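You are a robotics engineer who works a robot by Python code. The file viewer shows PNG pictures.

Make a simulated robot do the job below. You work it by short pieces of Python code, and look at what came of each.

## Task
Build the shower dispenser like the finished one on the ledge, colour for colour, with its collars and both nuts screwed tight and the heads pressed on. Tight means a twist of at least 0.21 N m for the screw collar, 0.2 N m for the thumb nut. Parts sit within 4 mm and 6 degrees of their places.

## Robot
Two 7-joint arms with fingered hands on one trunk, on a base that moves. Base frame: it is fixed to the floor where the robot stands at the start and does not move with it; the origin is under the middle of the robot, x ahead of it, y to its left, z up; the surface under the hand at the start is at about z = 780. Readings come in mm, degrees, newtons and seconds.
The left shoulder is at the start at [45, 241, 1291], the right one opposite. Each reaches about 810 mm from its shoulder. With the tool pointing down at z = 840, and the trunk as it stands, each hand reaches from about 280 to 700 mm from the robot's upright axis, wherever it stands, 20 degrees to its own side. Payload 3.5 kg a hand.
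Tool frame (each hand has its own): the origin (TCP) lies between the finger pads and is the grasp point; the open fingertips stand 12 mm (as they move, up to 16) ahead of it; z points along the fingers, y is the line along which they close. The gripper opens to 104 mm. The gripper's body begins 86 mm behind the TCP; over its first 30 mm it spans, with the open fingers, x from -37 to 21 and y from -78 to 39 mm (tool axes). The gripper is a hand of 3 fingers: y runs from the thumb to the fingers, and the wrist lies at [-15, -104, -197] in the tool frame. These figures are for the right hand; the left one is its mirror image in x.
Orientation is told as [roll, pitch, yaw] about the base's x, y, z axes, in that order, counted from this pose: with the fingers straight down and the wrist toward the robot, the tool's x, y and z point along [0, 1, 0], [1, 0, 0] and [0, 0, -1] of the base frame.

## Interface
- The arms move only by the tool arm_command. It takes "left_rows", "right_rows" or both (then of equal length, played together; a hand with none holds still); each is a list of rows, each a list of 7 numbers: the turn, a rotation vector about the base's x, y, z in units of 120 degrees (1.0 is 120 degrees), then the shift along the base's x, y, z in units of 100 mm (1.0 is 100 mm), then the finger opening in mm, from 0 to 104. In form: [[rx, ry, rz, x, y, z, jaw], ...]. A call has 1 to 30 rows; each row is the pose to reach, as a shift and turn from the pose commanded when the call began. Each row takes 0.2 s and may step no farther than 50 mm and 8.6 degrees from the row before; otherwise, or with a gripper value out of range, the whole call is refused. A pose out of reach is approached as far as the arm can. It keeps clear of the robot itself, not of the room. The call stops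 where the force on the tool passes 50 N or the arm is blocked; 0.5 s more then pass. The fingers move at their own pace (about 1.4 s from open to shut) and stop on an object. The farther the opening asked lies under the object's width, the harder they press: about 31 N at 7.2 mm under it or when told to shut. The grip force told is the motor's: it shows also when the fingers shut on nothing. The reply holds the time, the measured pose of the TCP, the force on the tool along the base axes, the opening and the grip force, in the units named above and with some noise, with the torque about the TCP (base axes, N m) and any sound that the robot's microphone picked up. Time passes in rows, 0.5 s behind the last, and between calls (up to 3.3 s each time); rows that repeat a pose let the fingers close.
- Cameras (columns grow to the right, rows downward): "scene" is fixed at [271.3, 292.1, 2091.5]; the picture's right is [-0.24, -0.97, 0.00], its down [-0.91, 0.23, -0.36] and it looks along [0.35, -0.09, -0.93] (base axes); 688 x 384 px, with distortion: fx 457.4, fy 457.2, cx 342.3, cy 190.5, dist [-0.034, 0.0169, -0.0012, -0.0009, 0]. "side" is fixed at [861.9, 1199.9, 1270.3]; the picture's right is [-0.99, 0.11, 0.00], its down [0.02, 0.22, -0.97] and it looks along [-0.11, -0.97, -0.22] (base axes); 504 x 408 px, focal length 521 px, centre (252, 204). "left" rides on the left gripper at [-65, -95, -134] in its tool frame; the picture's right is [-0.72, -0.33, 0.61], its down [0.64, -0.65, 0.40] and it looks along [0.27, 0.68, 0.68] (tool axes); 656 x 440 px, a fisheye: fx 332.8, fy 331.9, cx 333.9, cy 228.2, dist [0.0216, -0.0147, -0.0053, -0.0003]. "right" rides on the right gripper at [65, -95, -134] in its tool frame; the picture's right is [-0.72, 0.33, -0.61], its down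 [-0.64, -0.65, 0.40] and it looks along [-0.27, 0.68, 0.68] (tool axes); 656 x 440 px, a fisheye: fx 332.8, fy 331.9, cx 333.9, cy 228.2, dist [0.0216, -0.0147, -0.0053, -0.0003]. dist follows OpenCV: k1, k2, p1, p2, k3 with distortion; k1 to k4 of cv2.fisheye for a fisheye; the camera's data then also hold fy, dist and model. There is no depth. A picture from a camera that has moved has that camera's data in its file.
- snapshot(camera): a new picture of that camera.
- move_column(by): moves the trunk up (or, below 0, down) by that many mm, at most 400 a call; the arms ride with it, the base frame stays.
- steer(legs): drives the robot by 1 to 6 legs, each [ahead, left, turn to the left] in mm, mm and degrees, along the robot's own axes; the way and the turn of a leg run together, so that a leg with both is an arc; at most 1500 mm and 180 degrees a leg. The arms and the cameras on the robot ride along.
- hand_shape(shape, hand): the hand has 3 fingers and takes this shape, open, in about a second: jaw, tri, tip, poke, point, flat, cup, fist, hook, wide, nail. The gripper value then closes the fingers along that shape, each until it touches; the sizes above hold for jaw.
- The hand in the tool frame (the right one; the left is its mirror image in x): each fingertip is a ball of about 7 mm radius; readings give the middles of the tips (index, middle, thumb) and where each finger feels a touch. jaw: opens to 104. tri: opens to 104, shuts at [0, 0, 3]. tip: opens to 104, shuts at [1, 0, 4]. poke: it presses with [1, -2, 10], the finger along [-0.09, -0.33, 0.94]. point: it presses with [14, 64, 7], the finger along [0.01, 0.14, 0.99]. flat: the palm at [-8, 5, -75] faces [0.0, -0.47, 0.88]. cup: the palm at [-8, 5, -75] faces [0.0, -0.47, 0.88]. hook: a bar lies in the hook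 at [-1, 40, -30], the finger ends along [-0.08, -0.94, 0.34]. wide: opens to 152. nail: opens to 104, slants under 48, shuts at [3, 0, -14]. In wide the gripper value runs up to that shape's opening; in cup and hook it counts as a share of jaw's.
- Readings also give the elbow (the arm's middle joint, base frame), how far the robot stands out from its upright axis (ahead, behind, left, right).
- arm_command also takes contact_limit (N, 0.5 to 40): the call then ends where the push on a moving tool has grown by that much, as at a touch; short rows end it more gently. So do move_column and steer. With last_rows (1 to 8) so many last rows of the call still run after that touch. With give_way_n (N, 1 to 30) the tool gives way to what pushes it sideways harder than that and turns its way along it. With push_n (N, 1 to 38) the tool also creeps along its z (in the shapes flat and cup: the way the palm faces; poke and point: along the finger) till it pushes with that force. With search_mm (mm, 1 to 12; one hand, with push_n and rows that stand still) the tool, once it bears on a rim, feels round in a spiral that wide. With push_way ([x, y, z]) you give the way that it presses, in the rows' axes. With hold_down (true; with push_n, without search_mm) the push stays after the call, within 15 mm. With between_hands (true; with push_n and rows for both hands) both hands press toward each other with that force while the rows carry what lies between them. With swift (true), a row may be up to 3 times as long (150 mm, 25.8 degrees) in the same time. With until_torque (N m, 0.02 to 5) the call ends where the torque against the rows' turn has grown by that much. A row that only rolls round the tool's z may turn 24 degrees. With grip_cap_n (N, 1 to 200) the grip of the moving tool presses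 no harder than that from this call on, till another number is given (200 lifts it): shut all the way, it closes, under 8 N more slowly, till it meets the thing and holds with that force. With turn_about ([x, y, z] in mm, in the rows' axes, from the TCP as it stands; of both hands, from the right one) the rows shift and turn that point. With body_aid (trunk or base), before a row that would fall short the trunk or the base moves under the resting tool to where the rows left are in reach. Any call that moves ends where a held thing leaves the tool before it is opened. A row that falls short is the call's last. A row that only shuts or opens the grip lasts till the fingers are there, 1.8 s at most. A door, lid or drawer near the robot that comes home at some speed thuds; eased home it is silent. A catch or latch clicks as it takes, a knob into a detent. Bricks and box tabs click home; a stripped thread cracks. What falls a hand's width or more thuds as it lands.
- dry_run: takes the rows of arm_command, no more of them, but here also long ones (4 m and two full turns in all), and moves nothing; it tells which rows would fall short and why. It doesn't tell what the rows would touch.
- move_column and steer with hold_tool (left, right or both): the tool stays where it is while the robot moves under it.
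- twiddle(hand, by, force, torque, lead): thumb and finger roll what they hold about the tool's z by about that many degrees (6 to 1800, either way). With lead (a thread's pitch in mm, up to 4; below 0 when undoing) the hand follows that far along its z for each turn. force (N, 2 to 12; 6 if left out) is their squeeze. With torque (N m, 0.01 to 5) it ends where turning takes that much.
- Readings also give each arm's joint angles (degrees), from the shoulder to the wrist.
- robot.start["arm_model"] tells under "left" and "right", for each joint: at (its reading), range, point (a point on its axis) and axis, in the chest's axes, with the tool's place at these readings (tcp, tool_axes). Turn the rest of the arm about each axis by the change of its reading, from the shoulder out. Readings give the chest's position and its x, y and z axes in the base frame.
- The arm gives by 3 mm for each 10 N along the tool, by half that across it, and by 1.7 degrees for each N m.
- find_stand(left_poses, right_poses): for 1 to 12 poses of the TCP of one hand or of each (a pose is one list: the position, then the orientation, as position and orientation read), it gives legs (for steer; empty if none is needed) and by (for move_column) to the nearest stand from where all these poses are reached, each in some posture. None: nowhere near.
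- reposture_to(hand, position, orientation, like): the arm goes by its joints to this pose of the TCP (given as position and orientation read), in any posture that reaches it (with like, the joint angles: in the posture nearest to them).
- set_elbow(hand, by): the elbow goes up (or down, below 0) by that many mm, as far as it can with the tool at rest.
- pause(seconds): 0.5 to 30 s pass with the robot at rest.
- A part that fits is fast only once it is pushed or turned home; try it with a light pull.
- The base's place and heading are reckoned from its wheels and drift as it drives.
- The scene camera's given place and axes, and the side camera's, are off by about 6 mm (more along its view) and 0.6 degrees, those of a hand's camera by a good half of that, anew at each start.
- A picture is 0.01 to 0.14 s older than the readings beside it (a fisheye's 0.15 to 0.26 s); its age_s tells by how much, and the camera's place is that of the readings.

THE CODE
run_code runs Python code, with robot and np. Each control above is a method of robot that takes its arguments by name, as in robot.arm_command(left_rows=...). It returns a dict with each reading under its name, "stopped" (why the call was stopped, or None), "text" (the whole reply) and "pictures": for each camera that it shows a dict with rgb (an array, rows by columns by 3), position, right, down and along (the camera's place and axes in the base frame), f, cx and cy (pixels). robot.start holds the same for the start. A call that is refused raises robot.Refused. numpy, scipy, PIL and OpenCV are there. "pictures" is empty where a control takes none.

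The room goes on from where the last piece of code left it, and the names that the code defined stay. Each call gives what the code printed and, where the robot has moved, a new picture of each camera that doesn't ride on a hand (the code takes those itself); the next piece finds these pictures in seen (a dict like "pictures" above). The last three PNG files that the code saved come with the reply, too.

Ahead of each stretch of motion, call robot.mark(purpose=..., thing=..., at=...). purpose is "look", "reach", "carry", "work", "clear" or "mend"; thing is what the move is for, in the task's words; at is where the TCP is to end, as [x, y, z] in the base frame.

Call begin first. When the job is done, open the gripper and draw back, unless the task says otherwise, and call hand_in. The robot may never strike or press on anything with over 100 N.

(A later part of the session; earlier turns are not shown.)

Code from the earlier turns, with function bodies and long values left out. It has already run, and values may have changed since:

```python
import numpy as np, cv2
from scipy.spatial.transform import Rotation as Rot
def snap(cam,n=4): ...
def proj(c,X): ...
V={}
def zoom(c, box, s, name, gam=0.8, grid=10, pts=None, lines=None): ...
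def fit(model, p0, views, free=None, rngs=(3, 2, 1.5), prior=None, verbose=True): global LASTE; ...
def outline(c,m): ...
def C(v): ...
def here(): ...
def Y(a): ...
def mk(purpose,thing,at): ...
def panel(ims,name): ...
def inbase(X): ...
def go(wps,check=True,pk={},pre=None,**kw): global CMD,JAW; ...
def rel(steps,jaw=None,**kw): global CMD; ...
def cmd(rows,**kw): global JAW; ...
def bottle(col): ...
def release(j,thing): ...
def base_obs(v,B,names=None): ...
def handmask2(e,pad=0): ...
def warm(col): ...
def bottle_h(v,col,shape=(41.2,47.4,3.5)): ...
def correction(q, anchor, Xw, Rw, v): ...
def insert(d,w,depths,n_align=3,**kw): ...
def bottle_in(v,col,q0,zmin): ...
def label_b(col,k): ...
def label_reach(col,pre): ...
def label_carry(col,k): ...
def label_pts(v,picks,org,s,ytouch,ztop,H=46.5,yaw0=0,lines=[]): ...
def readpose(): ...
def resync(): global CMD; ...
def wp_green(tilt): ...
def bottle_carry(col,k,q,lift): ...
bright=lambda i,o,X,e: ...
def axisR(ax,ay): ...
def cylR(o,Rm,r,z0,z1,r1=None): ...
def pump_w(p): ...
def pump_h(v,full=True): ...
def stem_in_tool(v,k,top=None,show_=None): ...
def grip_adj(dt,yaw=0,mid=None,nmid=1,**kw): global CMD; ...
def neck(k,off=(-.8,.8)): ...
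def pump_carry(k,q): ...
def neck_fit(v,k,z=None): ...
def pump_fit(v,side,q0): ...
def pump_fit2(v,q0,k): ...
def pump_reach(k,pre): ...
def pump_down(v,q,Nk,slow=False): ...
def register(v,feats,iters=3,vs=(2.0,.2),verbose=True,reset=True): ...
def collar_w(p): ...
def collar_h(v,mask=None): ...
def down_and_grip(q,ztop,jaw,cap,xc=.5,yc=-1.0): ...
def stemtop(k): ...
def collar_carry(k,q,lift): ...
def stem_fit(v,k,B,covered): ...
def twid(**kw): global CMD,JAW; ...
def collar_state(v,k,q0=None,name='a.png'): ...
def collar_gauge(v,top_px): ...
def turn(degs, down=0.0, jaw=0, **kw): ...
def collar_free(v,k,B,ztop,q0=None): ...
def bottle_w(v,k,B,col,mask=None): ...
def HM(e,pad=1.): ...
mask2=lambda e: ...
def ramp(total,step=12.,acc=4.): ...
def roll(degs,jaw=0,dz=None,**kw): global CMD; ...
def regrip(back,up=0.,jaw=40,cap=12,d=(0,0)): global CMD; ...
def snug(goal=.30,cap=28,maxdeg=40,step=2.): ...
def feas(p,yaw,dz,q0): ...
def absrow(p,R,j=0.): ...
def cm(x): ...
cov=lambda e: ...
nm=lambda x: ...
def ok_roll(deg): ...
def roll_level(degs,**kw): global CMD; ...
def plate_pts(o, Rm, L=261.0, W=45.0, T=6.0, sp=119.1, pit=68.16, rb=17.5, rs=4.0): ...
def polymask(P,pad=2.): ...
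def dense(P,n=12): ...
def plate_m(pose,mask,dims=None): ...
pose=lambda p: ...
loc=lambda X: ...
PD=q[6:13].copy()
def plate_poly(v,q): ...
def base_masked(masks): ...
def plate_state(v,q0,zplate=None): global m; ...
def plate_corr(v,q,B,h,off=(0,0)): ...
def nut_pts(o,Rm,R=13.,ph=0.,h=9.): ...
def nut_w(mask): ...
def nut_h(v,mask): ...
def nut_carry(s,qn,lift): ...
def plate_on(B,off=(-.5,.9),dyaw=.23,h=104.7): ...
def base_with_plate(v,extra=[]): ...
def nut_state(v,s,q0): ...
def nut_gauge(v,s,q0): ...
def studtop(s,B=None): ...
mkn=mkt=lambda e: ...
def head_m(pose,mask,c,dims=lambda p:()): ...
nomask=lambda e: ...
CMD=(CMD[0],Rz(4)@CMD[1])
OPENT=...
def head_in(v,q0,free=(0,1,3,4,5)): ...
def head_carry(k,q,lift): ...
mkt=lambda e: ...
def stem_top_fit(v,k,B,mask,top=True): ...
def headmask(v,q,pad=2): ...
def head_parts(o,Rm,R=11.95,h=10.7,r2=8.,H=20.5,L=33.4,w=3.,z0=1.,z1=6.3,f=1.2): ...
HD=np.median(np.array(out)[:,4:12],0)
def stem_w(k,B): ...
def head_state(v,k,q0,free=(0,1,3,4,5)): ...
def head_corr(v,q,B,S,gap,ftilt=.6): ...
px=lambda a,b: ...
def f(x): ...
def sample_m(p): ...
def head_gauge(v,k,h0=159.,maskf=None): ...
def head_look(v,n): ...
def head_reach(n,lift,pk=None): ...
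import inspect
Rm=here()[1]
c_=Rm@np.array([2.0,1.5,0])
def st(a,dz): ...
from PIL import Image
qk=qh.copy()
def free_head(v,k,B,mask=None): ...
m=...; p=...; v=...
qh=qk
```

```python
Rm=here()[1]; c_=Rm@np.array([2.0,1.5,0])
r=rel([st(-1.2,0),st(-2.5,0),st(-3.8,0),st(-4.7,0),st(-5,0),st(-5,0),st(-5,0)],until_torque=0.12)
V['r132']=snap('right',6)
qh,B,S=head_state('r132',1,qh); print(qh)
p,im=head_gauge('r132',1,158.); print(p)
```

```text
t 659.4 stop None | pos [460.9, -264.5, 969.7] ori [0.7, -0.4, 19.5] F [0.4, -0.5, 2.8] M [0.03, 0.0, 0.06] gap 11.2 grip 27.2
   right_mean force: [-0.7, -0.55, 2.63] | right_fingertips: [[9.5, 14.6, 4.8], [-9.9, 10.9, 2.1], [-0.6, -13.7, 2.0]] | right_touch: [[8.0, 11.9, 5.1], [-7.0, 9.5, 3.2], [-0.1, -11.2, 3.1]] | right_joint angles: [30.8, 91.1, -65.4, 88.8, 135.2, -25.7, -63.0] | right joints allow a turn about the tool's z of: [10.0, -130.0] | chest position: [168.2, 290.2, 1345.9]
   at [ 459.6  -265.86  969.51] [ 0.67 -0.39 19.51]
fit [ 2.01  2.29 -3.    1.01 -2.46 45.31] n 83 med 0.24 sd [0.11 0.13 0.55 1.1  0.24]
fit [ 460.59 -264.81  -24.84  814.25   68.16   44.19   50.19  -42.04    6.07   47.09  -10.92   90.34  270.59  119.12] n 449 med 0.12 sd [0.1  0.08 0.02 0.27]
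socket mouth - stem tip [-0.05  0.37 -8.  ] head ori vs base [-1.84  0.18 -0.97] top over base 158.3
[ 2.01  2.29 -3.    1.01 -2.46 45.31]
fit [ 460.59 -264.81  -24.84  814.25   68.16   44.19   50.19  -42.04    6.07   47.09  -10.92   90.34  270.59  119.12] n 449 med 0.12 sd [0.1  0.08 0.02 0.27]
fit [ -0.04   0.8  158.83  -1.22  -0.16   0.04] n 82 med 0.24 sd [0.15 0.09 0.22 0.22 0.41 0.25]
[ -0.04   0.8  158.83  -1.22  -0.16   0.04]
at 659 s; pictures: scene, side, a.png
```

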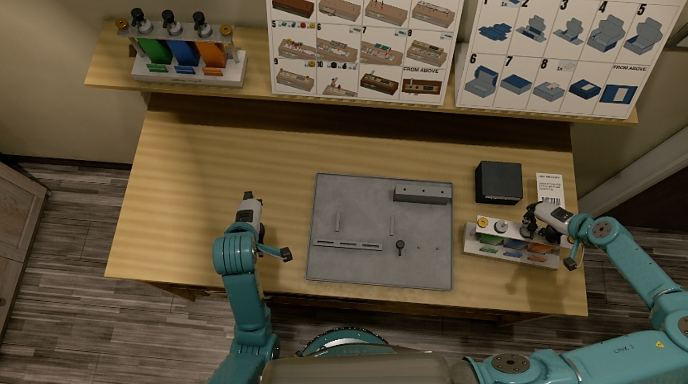

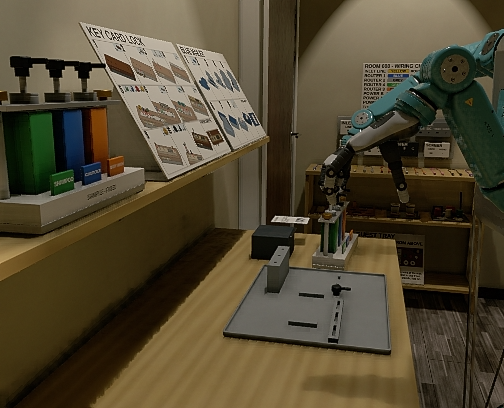

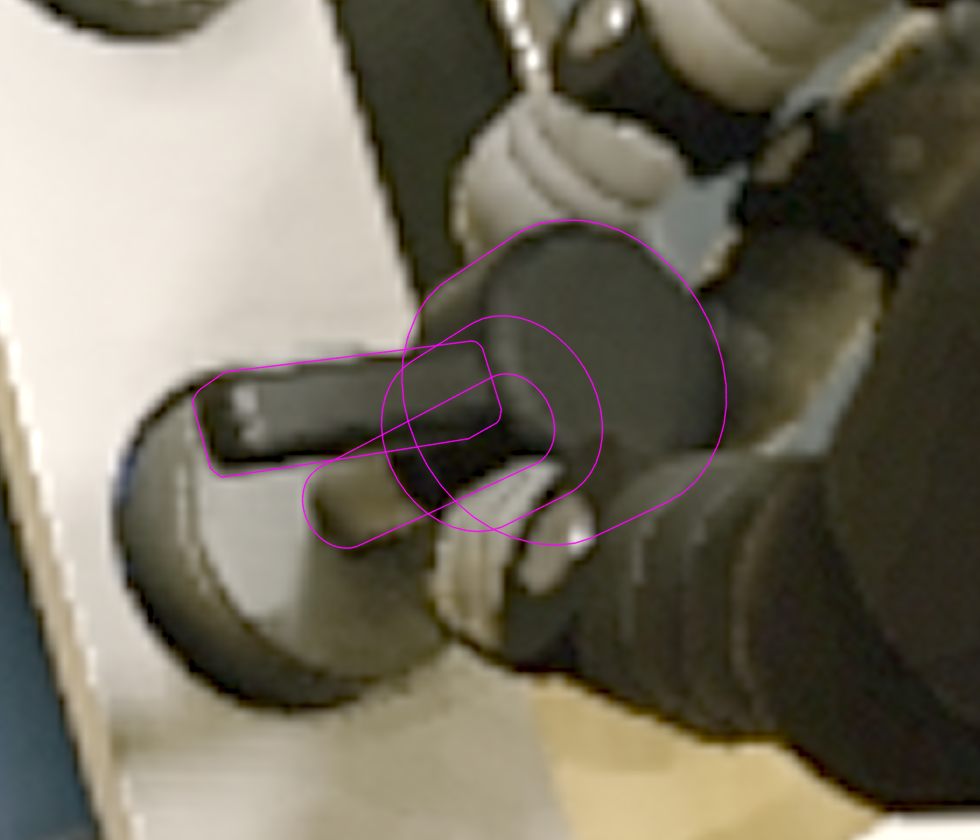

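```python
resync(); mk('clear','head',CMD[0]+[0,0,36]); r=cmd([[0.,0,0,0,0,0,36.]])
V['r133']=snap('right',6)
p,im=head_gauge('r133',1,158.,polymask(OPENT,6)); print(p)
Image.fromarray(im).save('a.png')
B_,bm=base_with_plate('r133',[headmask('r133',qh)]); p2,m=free_head('r133',2,B_); p1,m=free_head('r133',1,B_,polymask(OPENT,6))
```

```text
t 660.8 stop None | pos [462.2, -265.0, 968.4] ori [0.7, -0.3, 19.5] F [0.0, 1.0, -0.7] M [0.02, -0.02, -0.03] gap 36.6 grip 0.1
   right_mean force: [0.07, -0.13, 1.22] | right_fingertips: [[8.9, 25.1, 5.4], [-9.3, 24.6, 4.0], [0.6, -25.9, 3.4]] | right_joint angles: [30.8, 90.8, -65.3, 88.5, 134.9, -25.7, -62.8] | right joints allow a turn about the tool's z of: [10.0, -130.0] | chest position: [169.5, 290.2, 1345.5]
fit [ 462.01 -264.59  -24.82  813.24   68.16   44.19   50.19  -42.04    6.07   47.09  -10.92   90.34  270.59  119.12] n 449 med 0.13 sd [0.11 0.08 0.02 0.28]
fit [ -2.13   0.92 160.22  -2.88  -0.02   0.22] n 99 med 0.24 sd [0.33 0.11 0.44 0.24 0.26 0.36]
[ -2.13   0.92 160.22  -2.88  -0.02   0.22]
fit [ 462.01 -264.59  -24.82  813.24   68.16   44.19   50.19  -42.04    6.07   47.09  -10.92   90.34  270.59  119.12] n 449 med 0.13 sd [0.11 0.08 0.02 0.28]
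fit [  0.04  -0.04 158.7    0.37  -0.05   0.18] n 125 med 0.15 sd [0.17 0.17 0.27 0.16 0.25 0.35]
fit [ -2.18   0.94 160.33  -2.84  -0.01   0.33] n 98 med 0.23 sd [0.34 0.11 0.45 0.25 0.26 0.41]
at 661 s; pictures: scene, side, a.png
```

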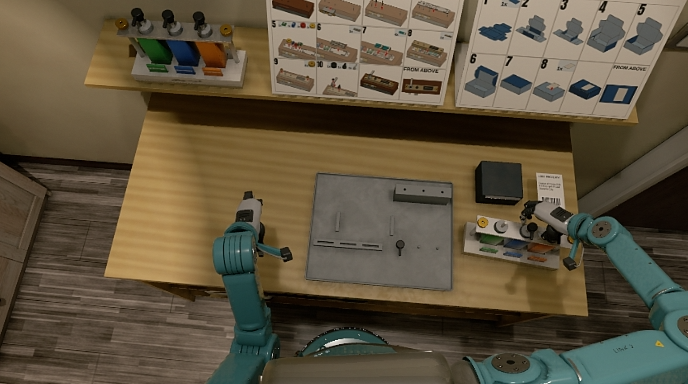

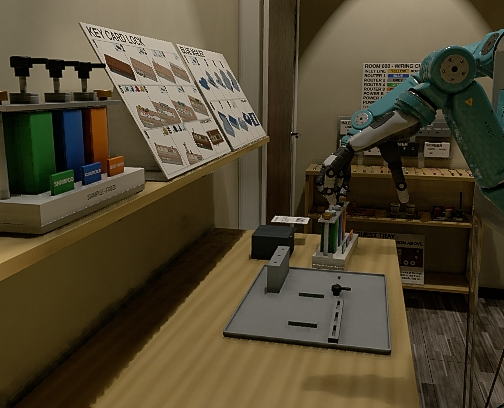

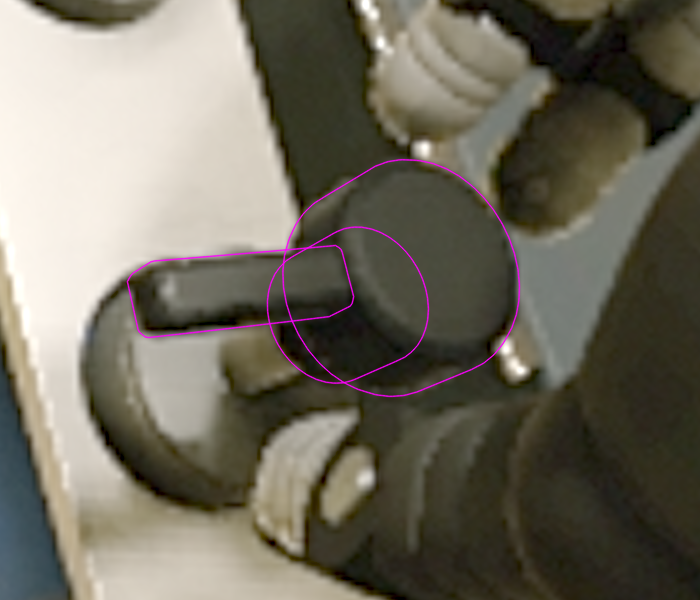

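```python
r=head_reach('h1',[(CMD[0]+[0,0,38],Y(22),36)])
q=head_look('r134','h1')
```

```text
t 664.5 stop None | pos [534.6, 49.8, 826.3] ori [-0.2, 0.4, 41.1] F [0.3, 0.6, 0.3] M [0.0, 0.01, -0.02] gap 36.0 grip 0.0
   right_mean force: [0.23, -0.01, -0.14] | right_fingertips: [[9.2, 25.5, 3.4], [-9.3, 24.6, 4.0], [0.6, -25.9, 3.4]] | right_joint angles: [30.0, 46.6, -65.7, 90.5, 52.6, -30.4, -6.8] | right joints allow a turn about the tool's z of: [140.0, -160.0] | chest position: [167.2, 290.4, 1345.8]
   at [534.55  47.2  826.72] [-0.09  0.35 41.07] err [ 1.56 -1.15 -0.28] 18 rows
fit [534.19  47.34 807.71 -19.14] n 53 med 0.27 sd [0.17 0.12 0.37]
fit [534.15  47.32 807.78 -19.14] n 53 med 0.25 sd [0.26 0.13 0.28 0.36]
head top in tool [ 0.39 -0.1  18.94] nozzle offset 60.20839228212067
at 665 s; pictures: scene, side, a.png
```

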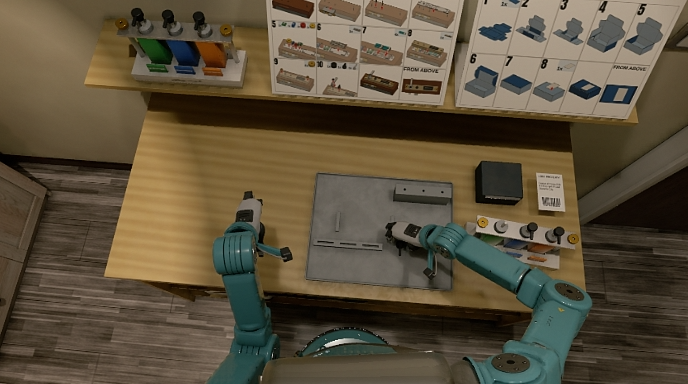

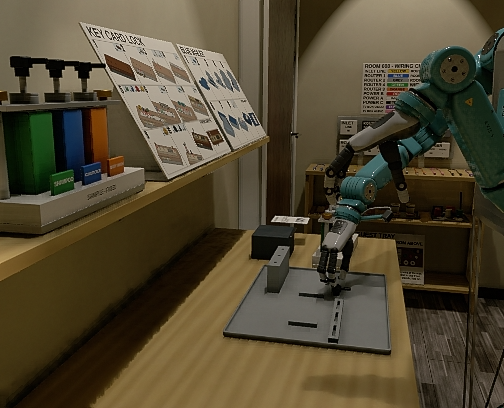

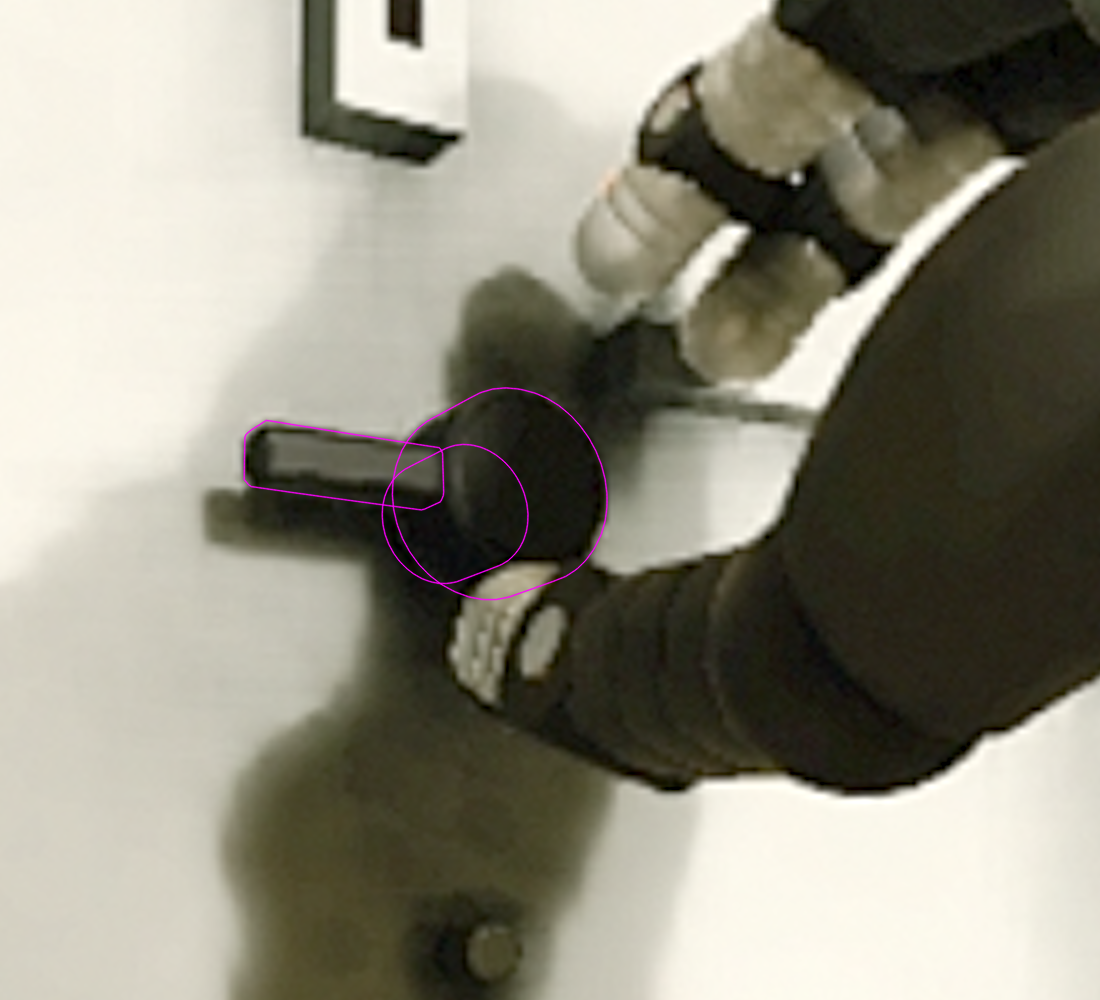

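```python
r=down_and_grip(q,-2.8,33,26,xc=1.2,yc=1.4)
V['r135']=snap('right',6)
qq,m=head_in('r135',np.array([1.4,1.2,-3,0,0,56.]))
zoom(C('r135'),(240,230,380,350),7,'a.png',gam=.5,lines=[outline(C('r135'),x) for x in m(qq)])
```

```text
t 665.9 stop None | pos [534.4, 47.5, 804.2] ori [-0.1, 0.4, 41.1] F [0.4, 0.1, 0.0] M [-0.03, 0.01, 0.03] gap 33.6 grip 0.1
   right_fingertips: [[9.2, 23.3, 4.0], [-8.8, 23.4, 3.6], [0.4, -24.2, 2.9]] | right_joint angles: [29.7, 44.5, -67.0, 85.3, 54.8, -27.2, -10.3] | right joints allow a turn about the tool's z of: [120.0, -110.0] | chest position: [167.2, 290.4, 1345.8]
   at [533.5   46.57 803.83] [ 0.09  0.35 40.99]
t 667.5 stop None | pos [534.2, 47.4, 804.2] ori [-0.2, 0.4, 41.1] F [-0.2, 0.6, -0.1] M [0.04, 0.04, 0.0] gap 14.8 grip 26.4
   right_mean force: [0.28, 0.45, -0.01] | right_fingertips: [[8.8, 15.1, 3.7], [-9.6, 12.1, 2.9], [0.0, -15.6, 1.7]] | right_touch: [[6.6, 11.0, 4.4], [-7.2, 8.5, 2.7], [-0.3, -11.2, 1.9]] | right_joint angles: [29.7, 44.5, -67.0, 85.4, 54.7, -27.2, -10.3] | right joints allow a turn about the tool's z of: [120.0, -110.0] | chest position: [167.1, 290.4, 1345.8]
fit [ 0.89  1.33 -3.   -2.23 -0.52 55.09] n 68 med 0.3 sd [0.11 0.16 0.95 0.99 0.35]
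at 667 s; pictures: scene, side, a.png
```

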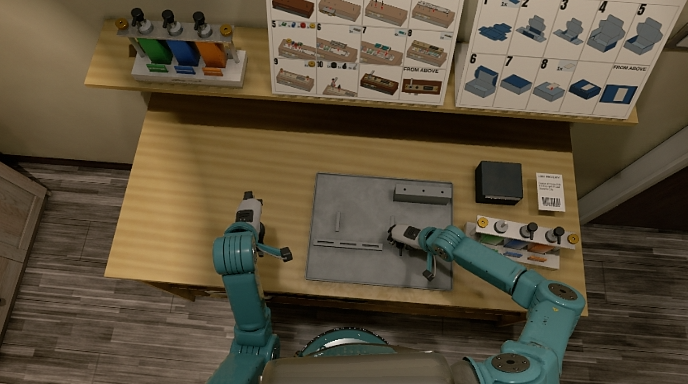

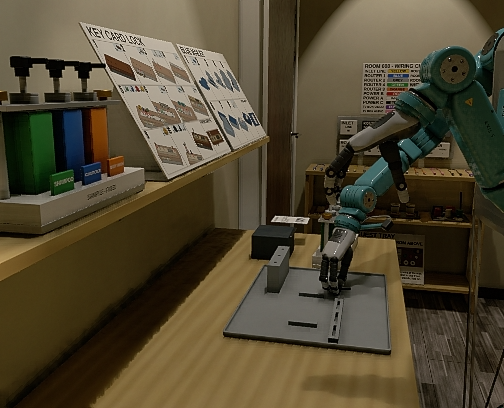

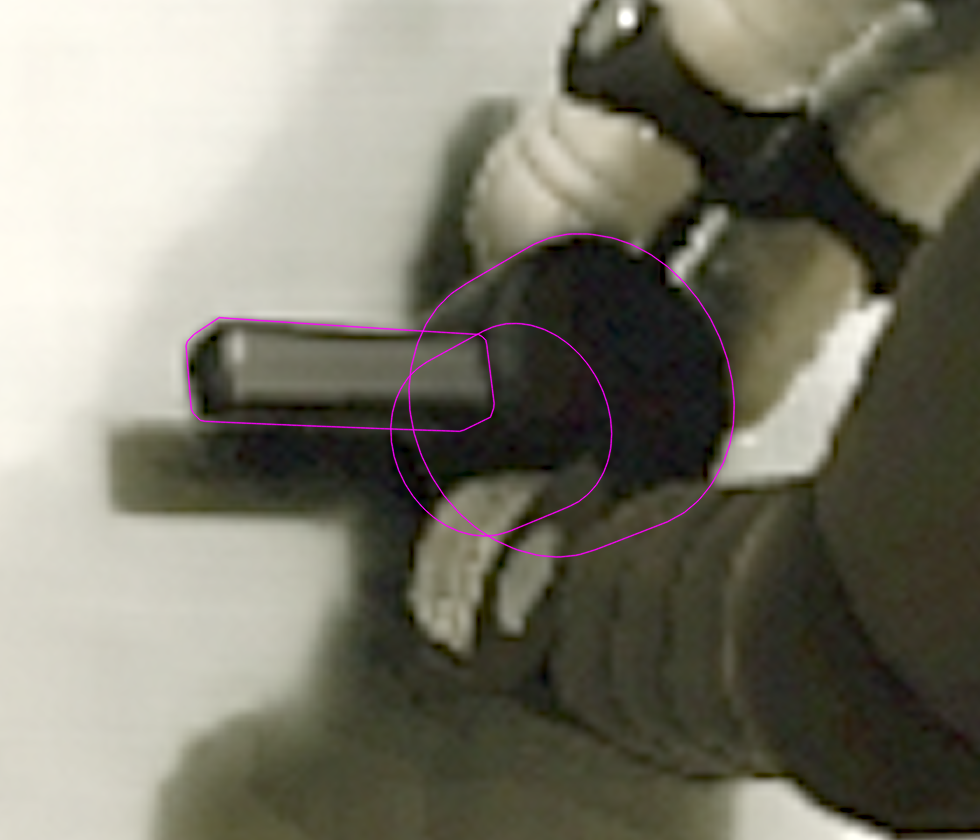

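```python
q0=np.array([1.4,1.3,-3,0,0,54.])
r=head_carry(0,q0+[0,0,.8,0,0,0],[(np.r_[CMD[0][:2]+[0,3],1008.],Y(38),0)])
V['r136']=snap('right',6)
qh,B,S=head_state('r136',0,q0); print(qh,B[:4],S)
d,w=head_corr('r136',qh,B,S,1.8); print(d,w)
```

```text
t 671.5 stop None | pos [489.6, -204.7, 983.4] ori [-0.1, 0.5, 28.7] F [0.9, -0.5, -0.1] M [-0.02, -0.02, 0.0] gap 12.9 grip 25.4
   right_mean force: [0.25, 0.56, -0.24] | right_fingertips: [[10.1, 13.0, 4.1], [-9.5, 12.3, 4.6], [-0.9, -16.3, 2.3]] | right_touch: [[8.1, 9.7, 4.4], [-6.2, 8.9, 3.2], [-0.6, -11.8, 1.8]] | right_joint angles: [25.4, 86.8, -51.9, 95.9, 112.6, -31.1, -46.4] | right joints allow a turn about the tool's z of: [10.0, -150.0] | chest position: [167.2, 290.4, 1345.8]
   at [ 490.21 -205.29  981.96] [-0.22  0.54 28.83] err [ 1.33 -0.33 -0.94] 20 rows
fit [ 1.22  0.48 -3.    1.04 -1.78 51.08] n 86 med 0.15 sd [0.11 0.13 0.55 1.01 0.24]
fit [ 461.3  -265.    -24.84  814.62   68.16   44.19   50.19  -42.04    6.07   47.09  -10.92   90.34  270.59  119.12] n 409 med 0.16 sd [0.1  0.06 0.03 0.31]
socket mouth - stem tip [-0.8  -0.81  4.05] head ori vs base [-2.54  0.34  2.59] top over base 170.3
[ 1.22  0.48 -3.    1.04 -1.78 51.08] [ 461.3  -265.    -24.84  814.62] [ 490.37 -204.01  958.92]
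[ 0.32  0.06 -2.27] [ 2.19 -1.32 -2.59]
at 672 s; pictures: scene, side, a.png
```

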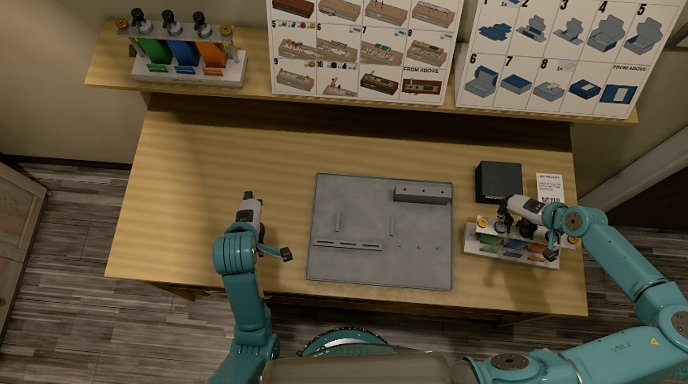

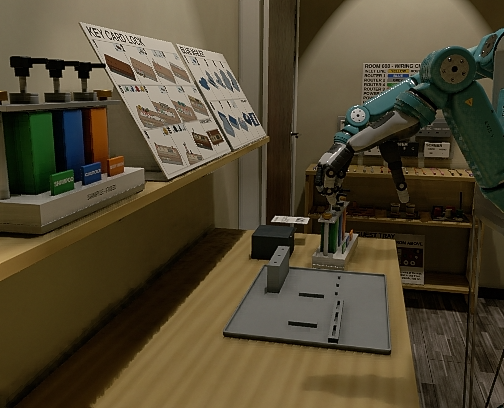

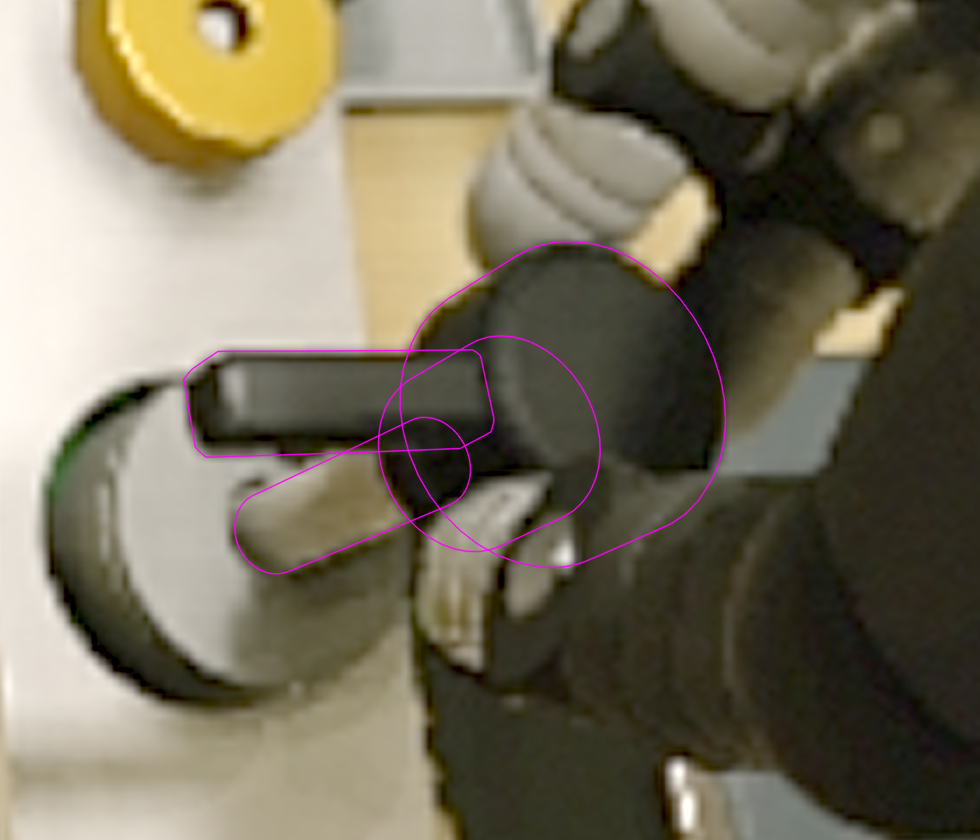

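```python
w2=w*np.array([.8,.8,1]); d2=d+[0.1,0.3,0]
r=rel([np.r_[d2[:2]*a,d2[2]*b,w2*a] for a,b in ((.5,.2),(.9,.6),(1,1),(1,1),(1,1))],contact_limit=2.5)
V['r137']=snap('right',6)
qh,B,S=head_state('r137',0,qh); print(qh,B[:4],S)
d,w=head_corr('r137',qh,B,S,1.8); print(d,w)
```

```text
t 672.7 stop None | pos [491.3, -204.4, 979.4] ori [1.1, -1.3, 26.3] F [0.1, -0.5, -1.1] M [0.0, 0.0, -0.01] gap 13.0 grip 26.1
   right_mean force: [0.14, -0.17, 0.05] | right_fingertips: [[10.2, 14.5, 4.7], [-9.5, 12.3, 4.6], [0.0, -15.9, 1.9]] | right_touch: [[9.0, 9.5, 4.6], [-5.7, 8.6, 3.6], [0.9, -10.9, 2.2]] | right_joint angles: [24.0, 87.0, -52.3, 95.4, 117.0, -28.3, -48.4] | right joints allow a turn about the tool's z of: [0.0, -150.0] | chest position: [167.2, 290.4, 1345.8]
   at [ 489.38 -204.36  978.4 ] [ 1.12 -1.27 26.32]
fit [ 1.76  0.86 -3.    1.5  -2.84 53.16] n 93 med 0.22 sd [0.11 0.15 0.58 1.15 0.27]
fit [ 459.96 -264.06  -24.95  814.34   68.16   44.19   50.19  -42.04    6.07   47.09  -10.92   90.34  270.59  119.12] n 399 med 0.13 sd [0.09 0.05 0.03 0.27]
socket mouth - stem tip [-0.11  0.19  0.83] head ori vs base [-1.4   0.2  -1.88] top over base 167.1
[ 1.76  0.86 -3.    1.5  -2.84 53.16] [ 459.96 -264.06  -24.95  814.34] [ 489.14 -203.12  958.64]
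[-0.1  -0.57  0.94] [ 1.18 -0.79  1.88]
at 673 s; pictures: scene, side, a.png
```

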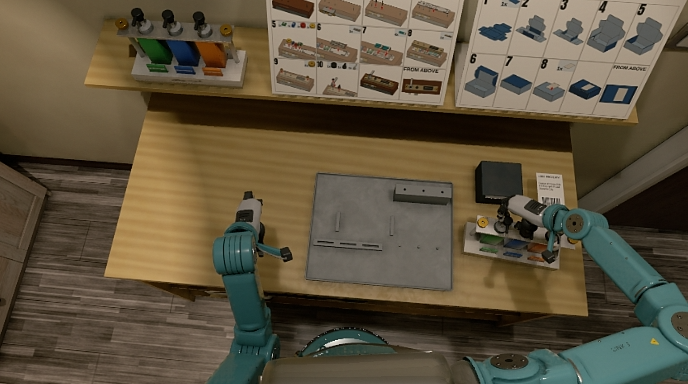

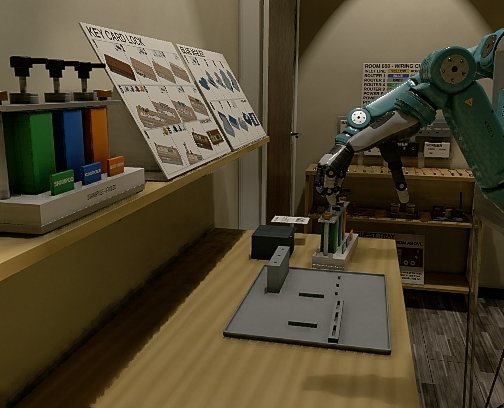

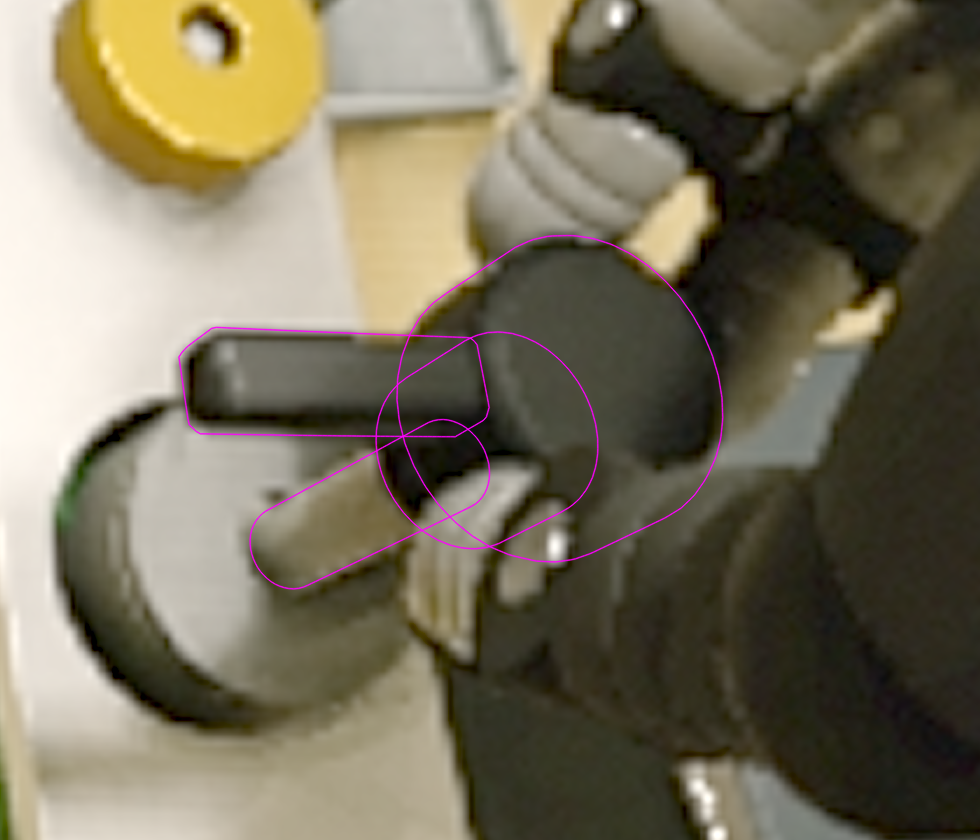

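```python
mk('work','head',[490,-204,969.5])
r=rel([np.r_[0,0,-(i+1)*1.0,0,0,0.8*min(1,(i+1)/2)] for i in range(14)],contact_limit=9,grip_cap_n=28)
V['r138']=snap('right',6)
qh,B,S=head_state('r138',0,qh); print(qh)
p,im=head_gauge('r138',0,162.); print(p)
```

```text
t 675.9 stop None | pos [492.0, -204.9, 969.2] ori [0.9, -1.4, 26.7] F [0.6, -2.7, 5.9] M [-0.01, -0.01, -0.05] gap 10.9 grip 27.9
   right_fingertips: [[11.5, 14.6, 5.1], [-8.6, 8.9, 3.3], [-0.7, -14.6, 2.5]] | right_touch: [[9.8, 11.2, 5.1], [-4.4, 7.2, 1.8], [-0.1, -9.4, 1.8]] | right_joint angles: [23.6, 85.4, -52.3, 93.6, 117.6, -28.1, -50.5] | right joints allow a turn about the tool's z of: [0.0, -140.0] | chest position: [166.9, 290.6, 1345.8] | heard: snap
   at [ 492.07 -205.74  969.13] [ 0.8  -1.61 26.64]
fit [ 5.59  2.9  -3.    1.94 -3.64 49.2 ] n 99 med 0.25 sd [0.12 0.14 0.57 1.21 0.24]
fit [ 462.09 -263.85  -25.    814.01   68.16   44.19   50.19  -42.04    6.07   47.09  -10.92   90.34  270.59  119.12] n 405 med 0.14 sd [0.09 0.05 0.03 0.29]
socket mouth - stem tip [ 0.52  2.59 -8.01] head ori vs base [-2.25 -0.21  2.42] top over base 158.3
[ 5.59  2.9  -3.    1.94 -3.64 49.2 ]
fit [ 462.09 -263.85  -25.    814.01   68.16   44.19   50.19  -42.04    6.07   47.09  -10.92   90.34  270.59  119.12] n 405 med 0.14 sd [0.09 0.05 0.03 0.29]
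fit [ -0.01   1.25 164.     1.56  -0.01  -0.7 ] n 66 med 0.23 sd [0.13 0.11 0.22 0.3  0.26 0.55]
[ -0.01   1.25 164.     1.56  -0.01  -0.7 ]
at 676 s; pictures: scene, side, a.png
```

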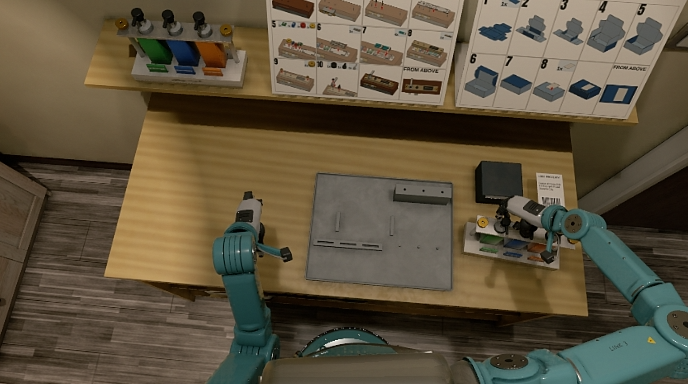

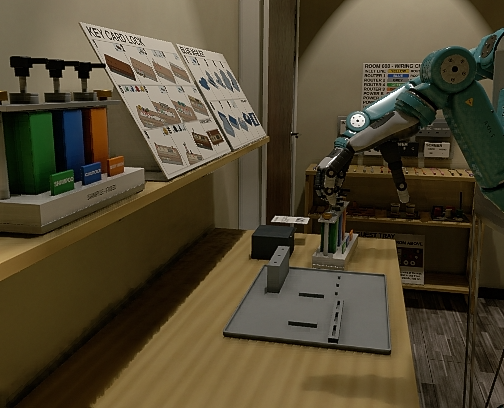

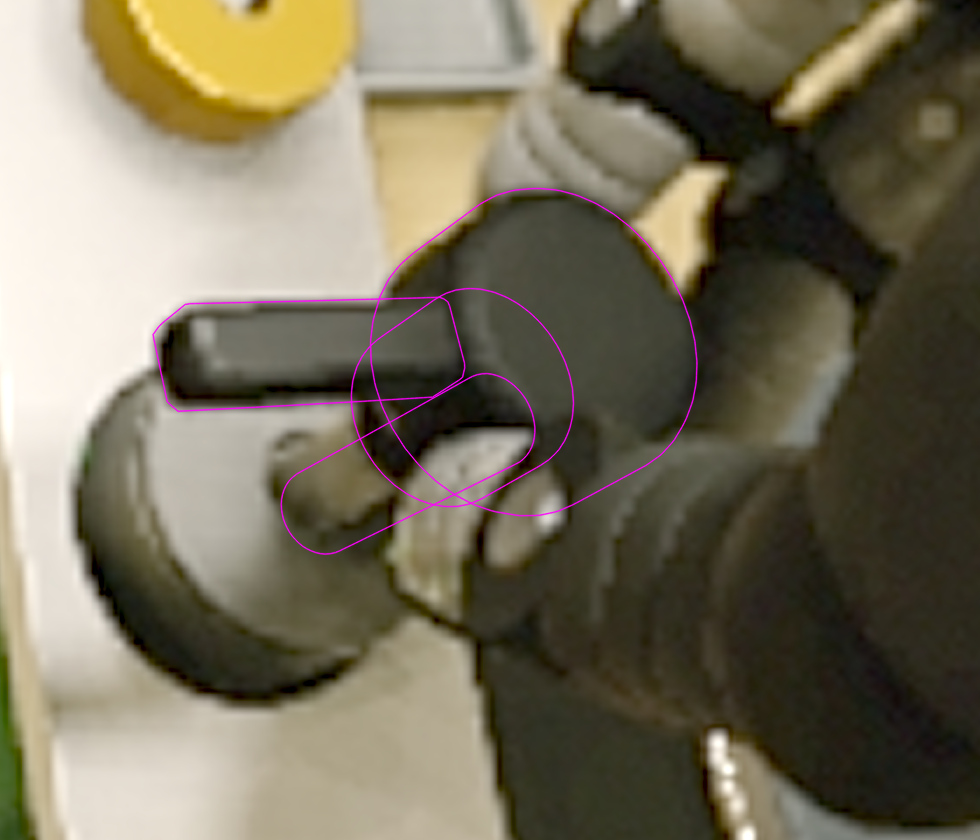

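```python
resync(); mk('clear','head',CMD[0]+[0,1.5,0]); r=rel([[0,1.5,1.0]],jaw=38.)
V['r139']=snap('right',6)
B_,bm=base_with_plate('r139',[headmask('r139',qh)])
p0,m0=free_head('r139',0,B_,polymask(OPENT,6)); p1,m1=free_head('r139',1,B_); 
zoom(C('r139'),(220,190,400,440),5,'a.png',gam=.5,lines=[outline(C('r139'),x) for x in m0(p0)+m1(p1)+[(cylR(stem_w(0,B_),np.eye(3),4,0,-28.3),'hull',None)]])
```

```text
t 676.6 stop None | pos [489.9, -202.4, 966.2] ori [1.0, -1.3, 26.8] F [0.4, -1.8, 2.1] M [-0.01, 0.03, 0.01] gap 15.9 grip 0.1
   right_fingertips: [[11.8, 17.5, 5.3], [-8.5, 11.1, 2.8], [-2.0, -17.1, 1.6]] | right_touch: [-, [-4.7, 7.3, 3.0], [-0.5, -11.0, 2.1]] | right_joint angles: [23.4, 85.4, -52.5, 93.9, 117.2, -27.9, -50.1] | right joints allow a turn about the tool's z of: [0.0, -140.0] | chest position: [167.2, 290.2, 1345.7]
   at [ 490.12 -204.16  965.93] [ 1.04 -1.3  26.84]
fit [ 461.28 -263.27  -24.92  815.08   68.16   44.19   50.19  -42.04    6.07   47.09  -10.92   90.34  270.59  119.12] n 407 med 0.11 sd [0.09 0.05 0.03 0.26]
fit [ -2.56   3.47 160.15   2.42  -0.07  -0.02] n 59 med 0.28 sd [0.45 0.08 0.56 0.29 0.29 0.24]
fit [ -0.19   1.51 158.21   1.38  -2.63  -0.04] n 87 med 0.28 sd [0.23 0.23 0.38 0.24 0.67 0.26]
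at 677 s; pictures: scene, side, a.png
```

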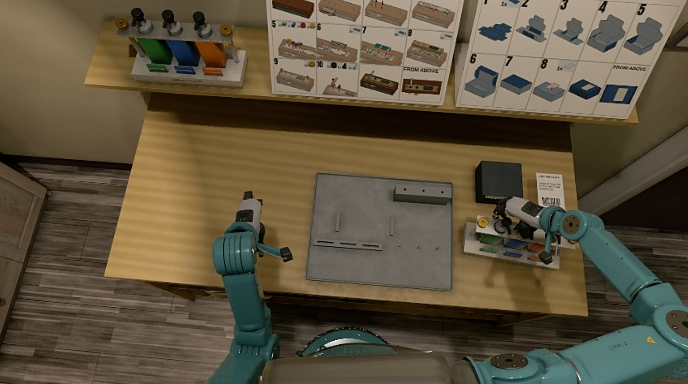

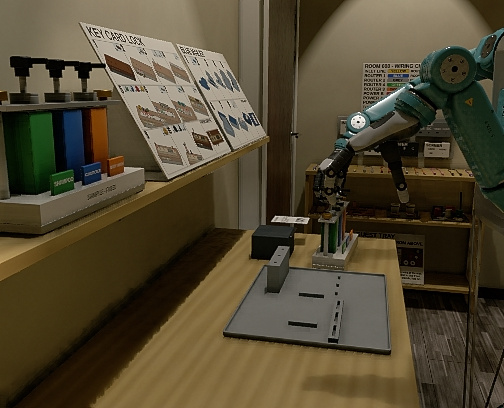

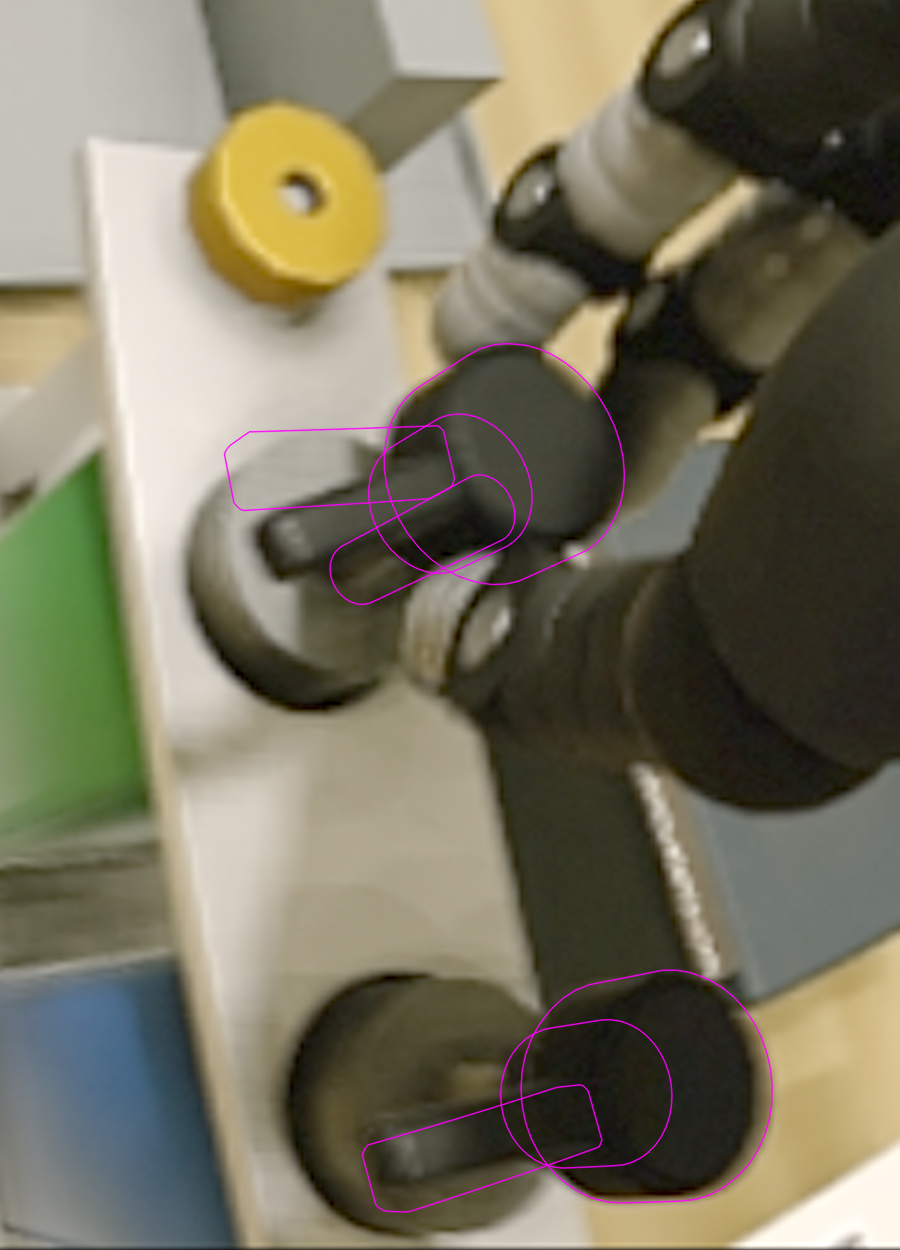

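```python
V['r140']=snap('right',6)
r=robot.snapshot(camera='right'); print({k:r[k] for k in r if k not in('pictures',)})
zoom(C('r140'),(220,190,400,440),5,'a.png',gam=.5)
```

```text
{'stopped': None, 'text': 'taken', 'taken': ''}
at 677 s; pictures: a.png
```

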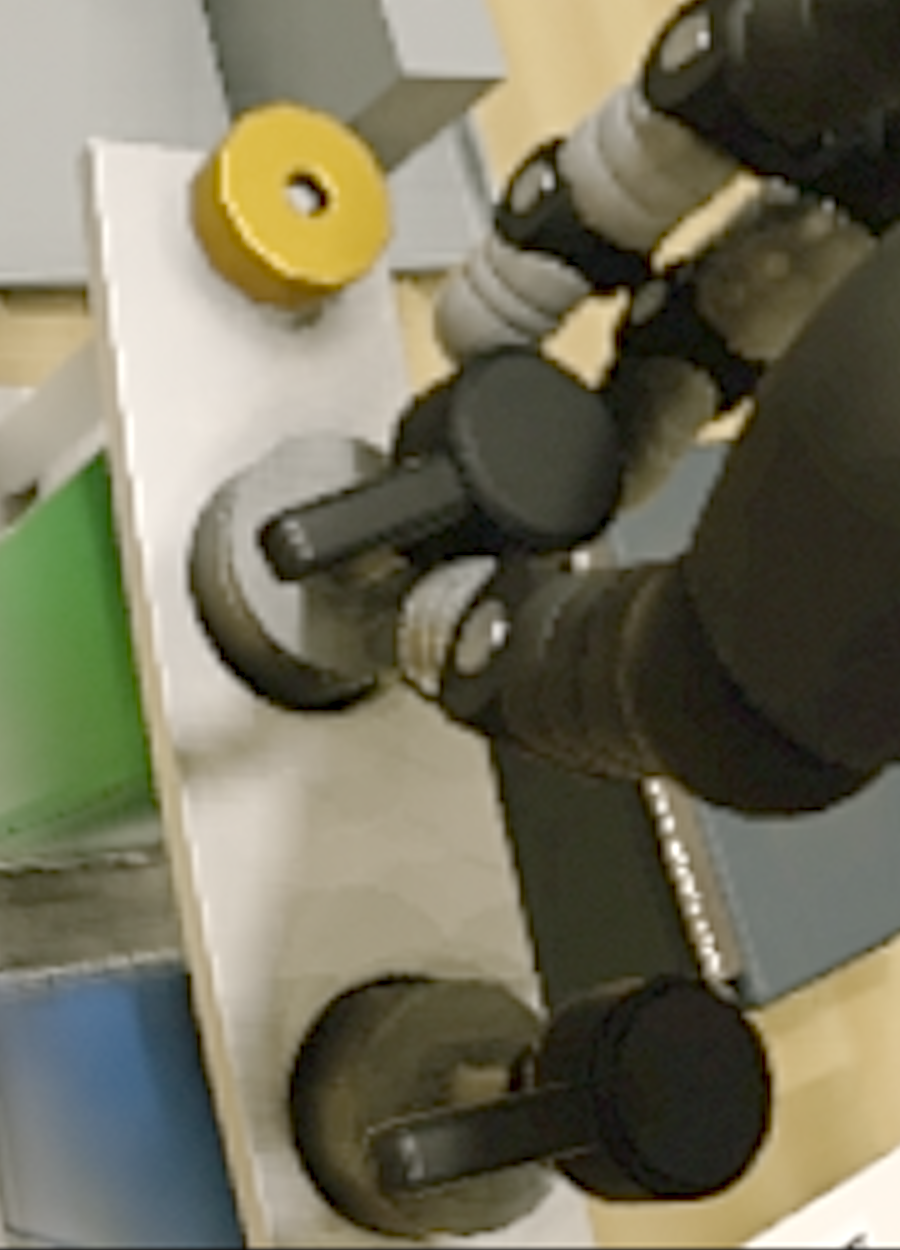

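```python
mk('mend','head',[490,-204,969.5])
r=cmd([[0.,0,0,0,0,0,34.]])
V['r141']=snap('right',6)
def free_head(v,k,B,mask=None,yaw=0):
    c=C(v); S=stem_w(k,B)
    pose=lambda p:(np.array([S[0]+p[0],S[1]+p[1],B[3]+p[2]]),Rot.from_rotvec(np.radians([p[4],p[5],0])).as_matrix()@Y(B[2]+p[3]))
    m=head_m(pose,mask or (lambda e:np.zeros(len(e),bool)),c,lambda p:HD)
    p=fit(m,[0,0,157.8,yaw,0,0],[v],rngs=(6,4,3,2,1.2),prior=lambda p:np.r_[p[:2]*1,p[4:6]*1.5]); return p,m
B_,bm=base_with_plate('r141',[headmask('r141',qh)])
p0,m0=free_head('r141',0,B_,polymask(OPENT,6),20); p1,m1=free_head('r141',1,B_); 
zoom(C('r141'),(220,190,400,440),5,'a.png',gam=.5,lines=[outline(C('r141'),x) for x in m0(p0)+m1(p1)+[(cylR(stem_w(0,B_),np.eye(3),4,0,-28.3),'hull',None)]])
```

```text
t 677.8 stop None | pos [491.1, -202.0, 966.9] ori [1.2, -1.3, 26.9] F [-0.2, -0.6, -0.1] M [0.03, -0.03, -0.02] gap 34.5 grip 0.1
   right_mean force: [0.01, -0.18, 0.09] | right_fingertips: [[9.0, 24.1, 4.1], [-8.1, 25.1, 4.7], [-0.2, -24.0, 2.8]] | right_joint angles: [23.5, 85.2, -52.5, 93.9, 117.0, -27.9, -50.0] | right joints allow a turn about the tool's z of: [0.0, -140.0] | chest position: [167.2, 290.4, 1345.8]
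fit [ 461.12 -264.52  -24.91  816.08   68.16   44.19   50.19  -42.04    6.07   47.09  -10.92   90.34  270.59  119.12] n 408 med 0.13 sd [0.09 0.05 0.03 0.26]
fit [  1.39   0.44 156.41  16.6    0.02   0.69] n 82 med 0.22 sd [0.43 0.06 0.53 0.17 0.26 0.43]
fit [  2.1    0.06 155.6   -3.34   0.13   6.05] n 111 med 0.24 sd [0.23 0.22 0.39 0.17 0.32 0.46]
at 678 s; pictures: scene, side, a.png
```

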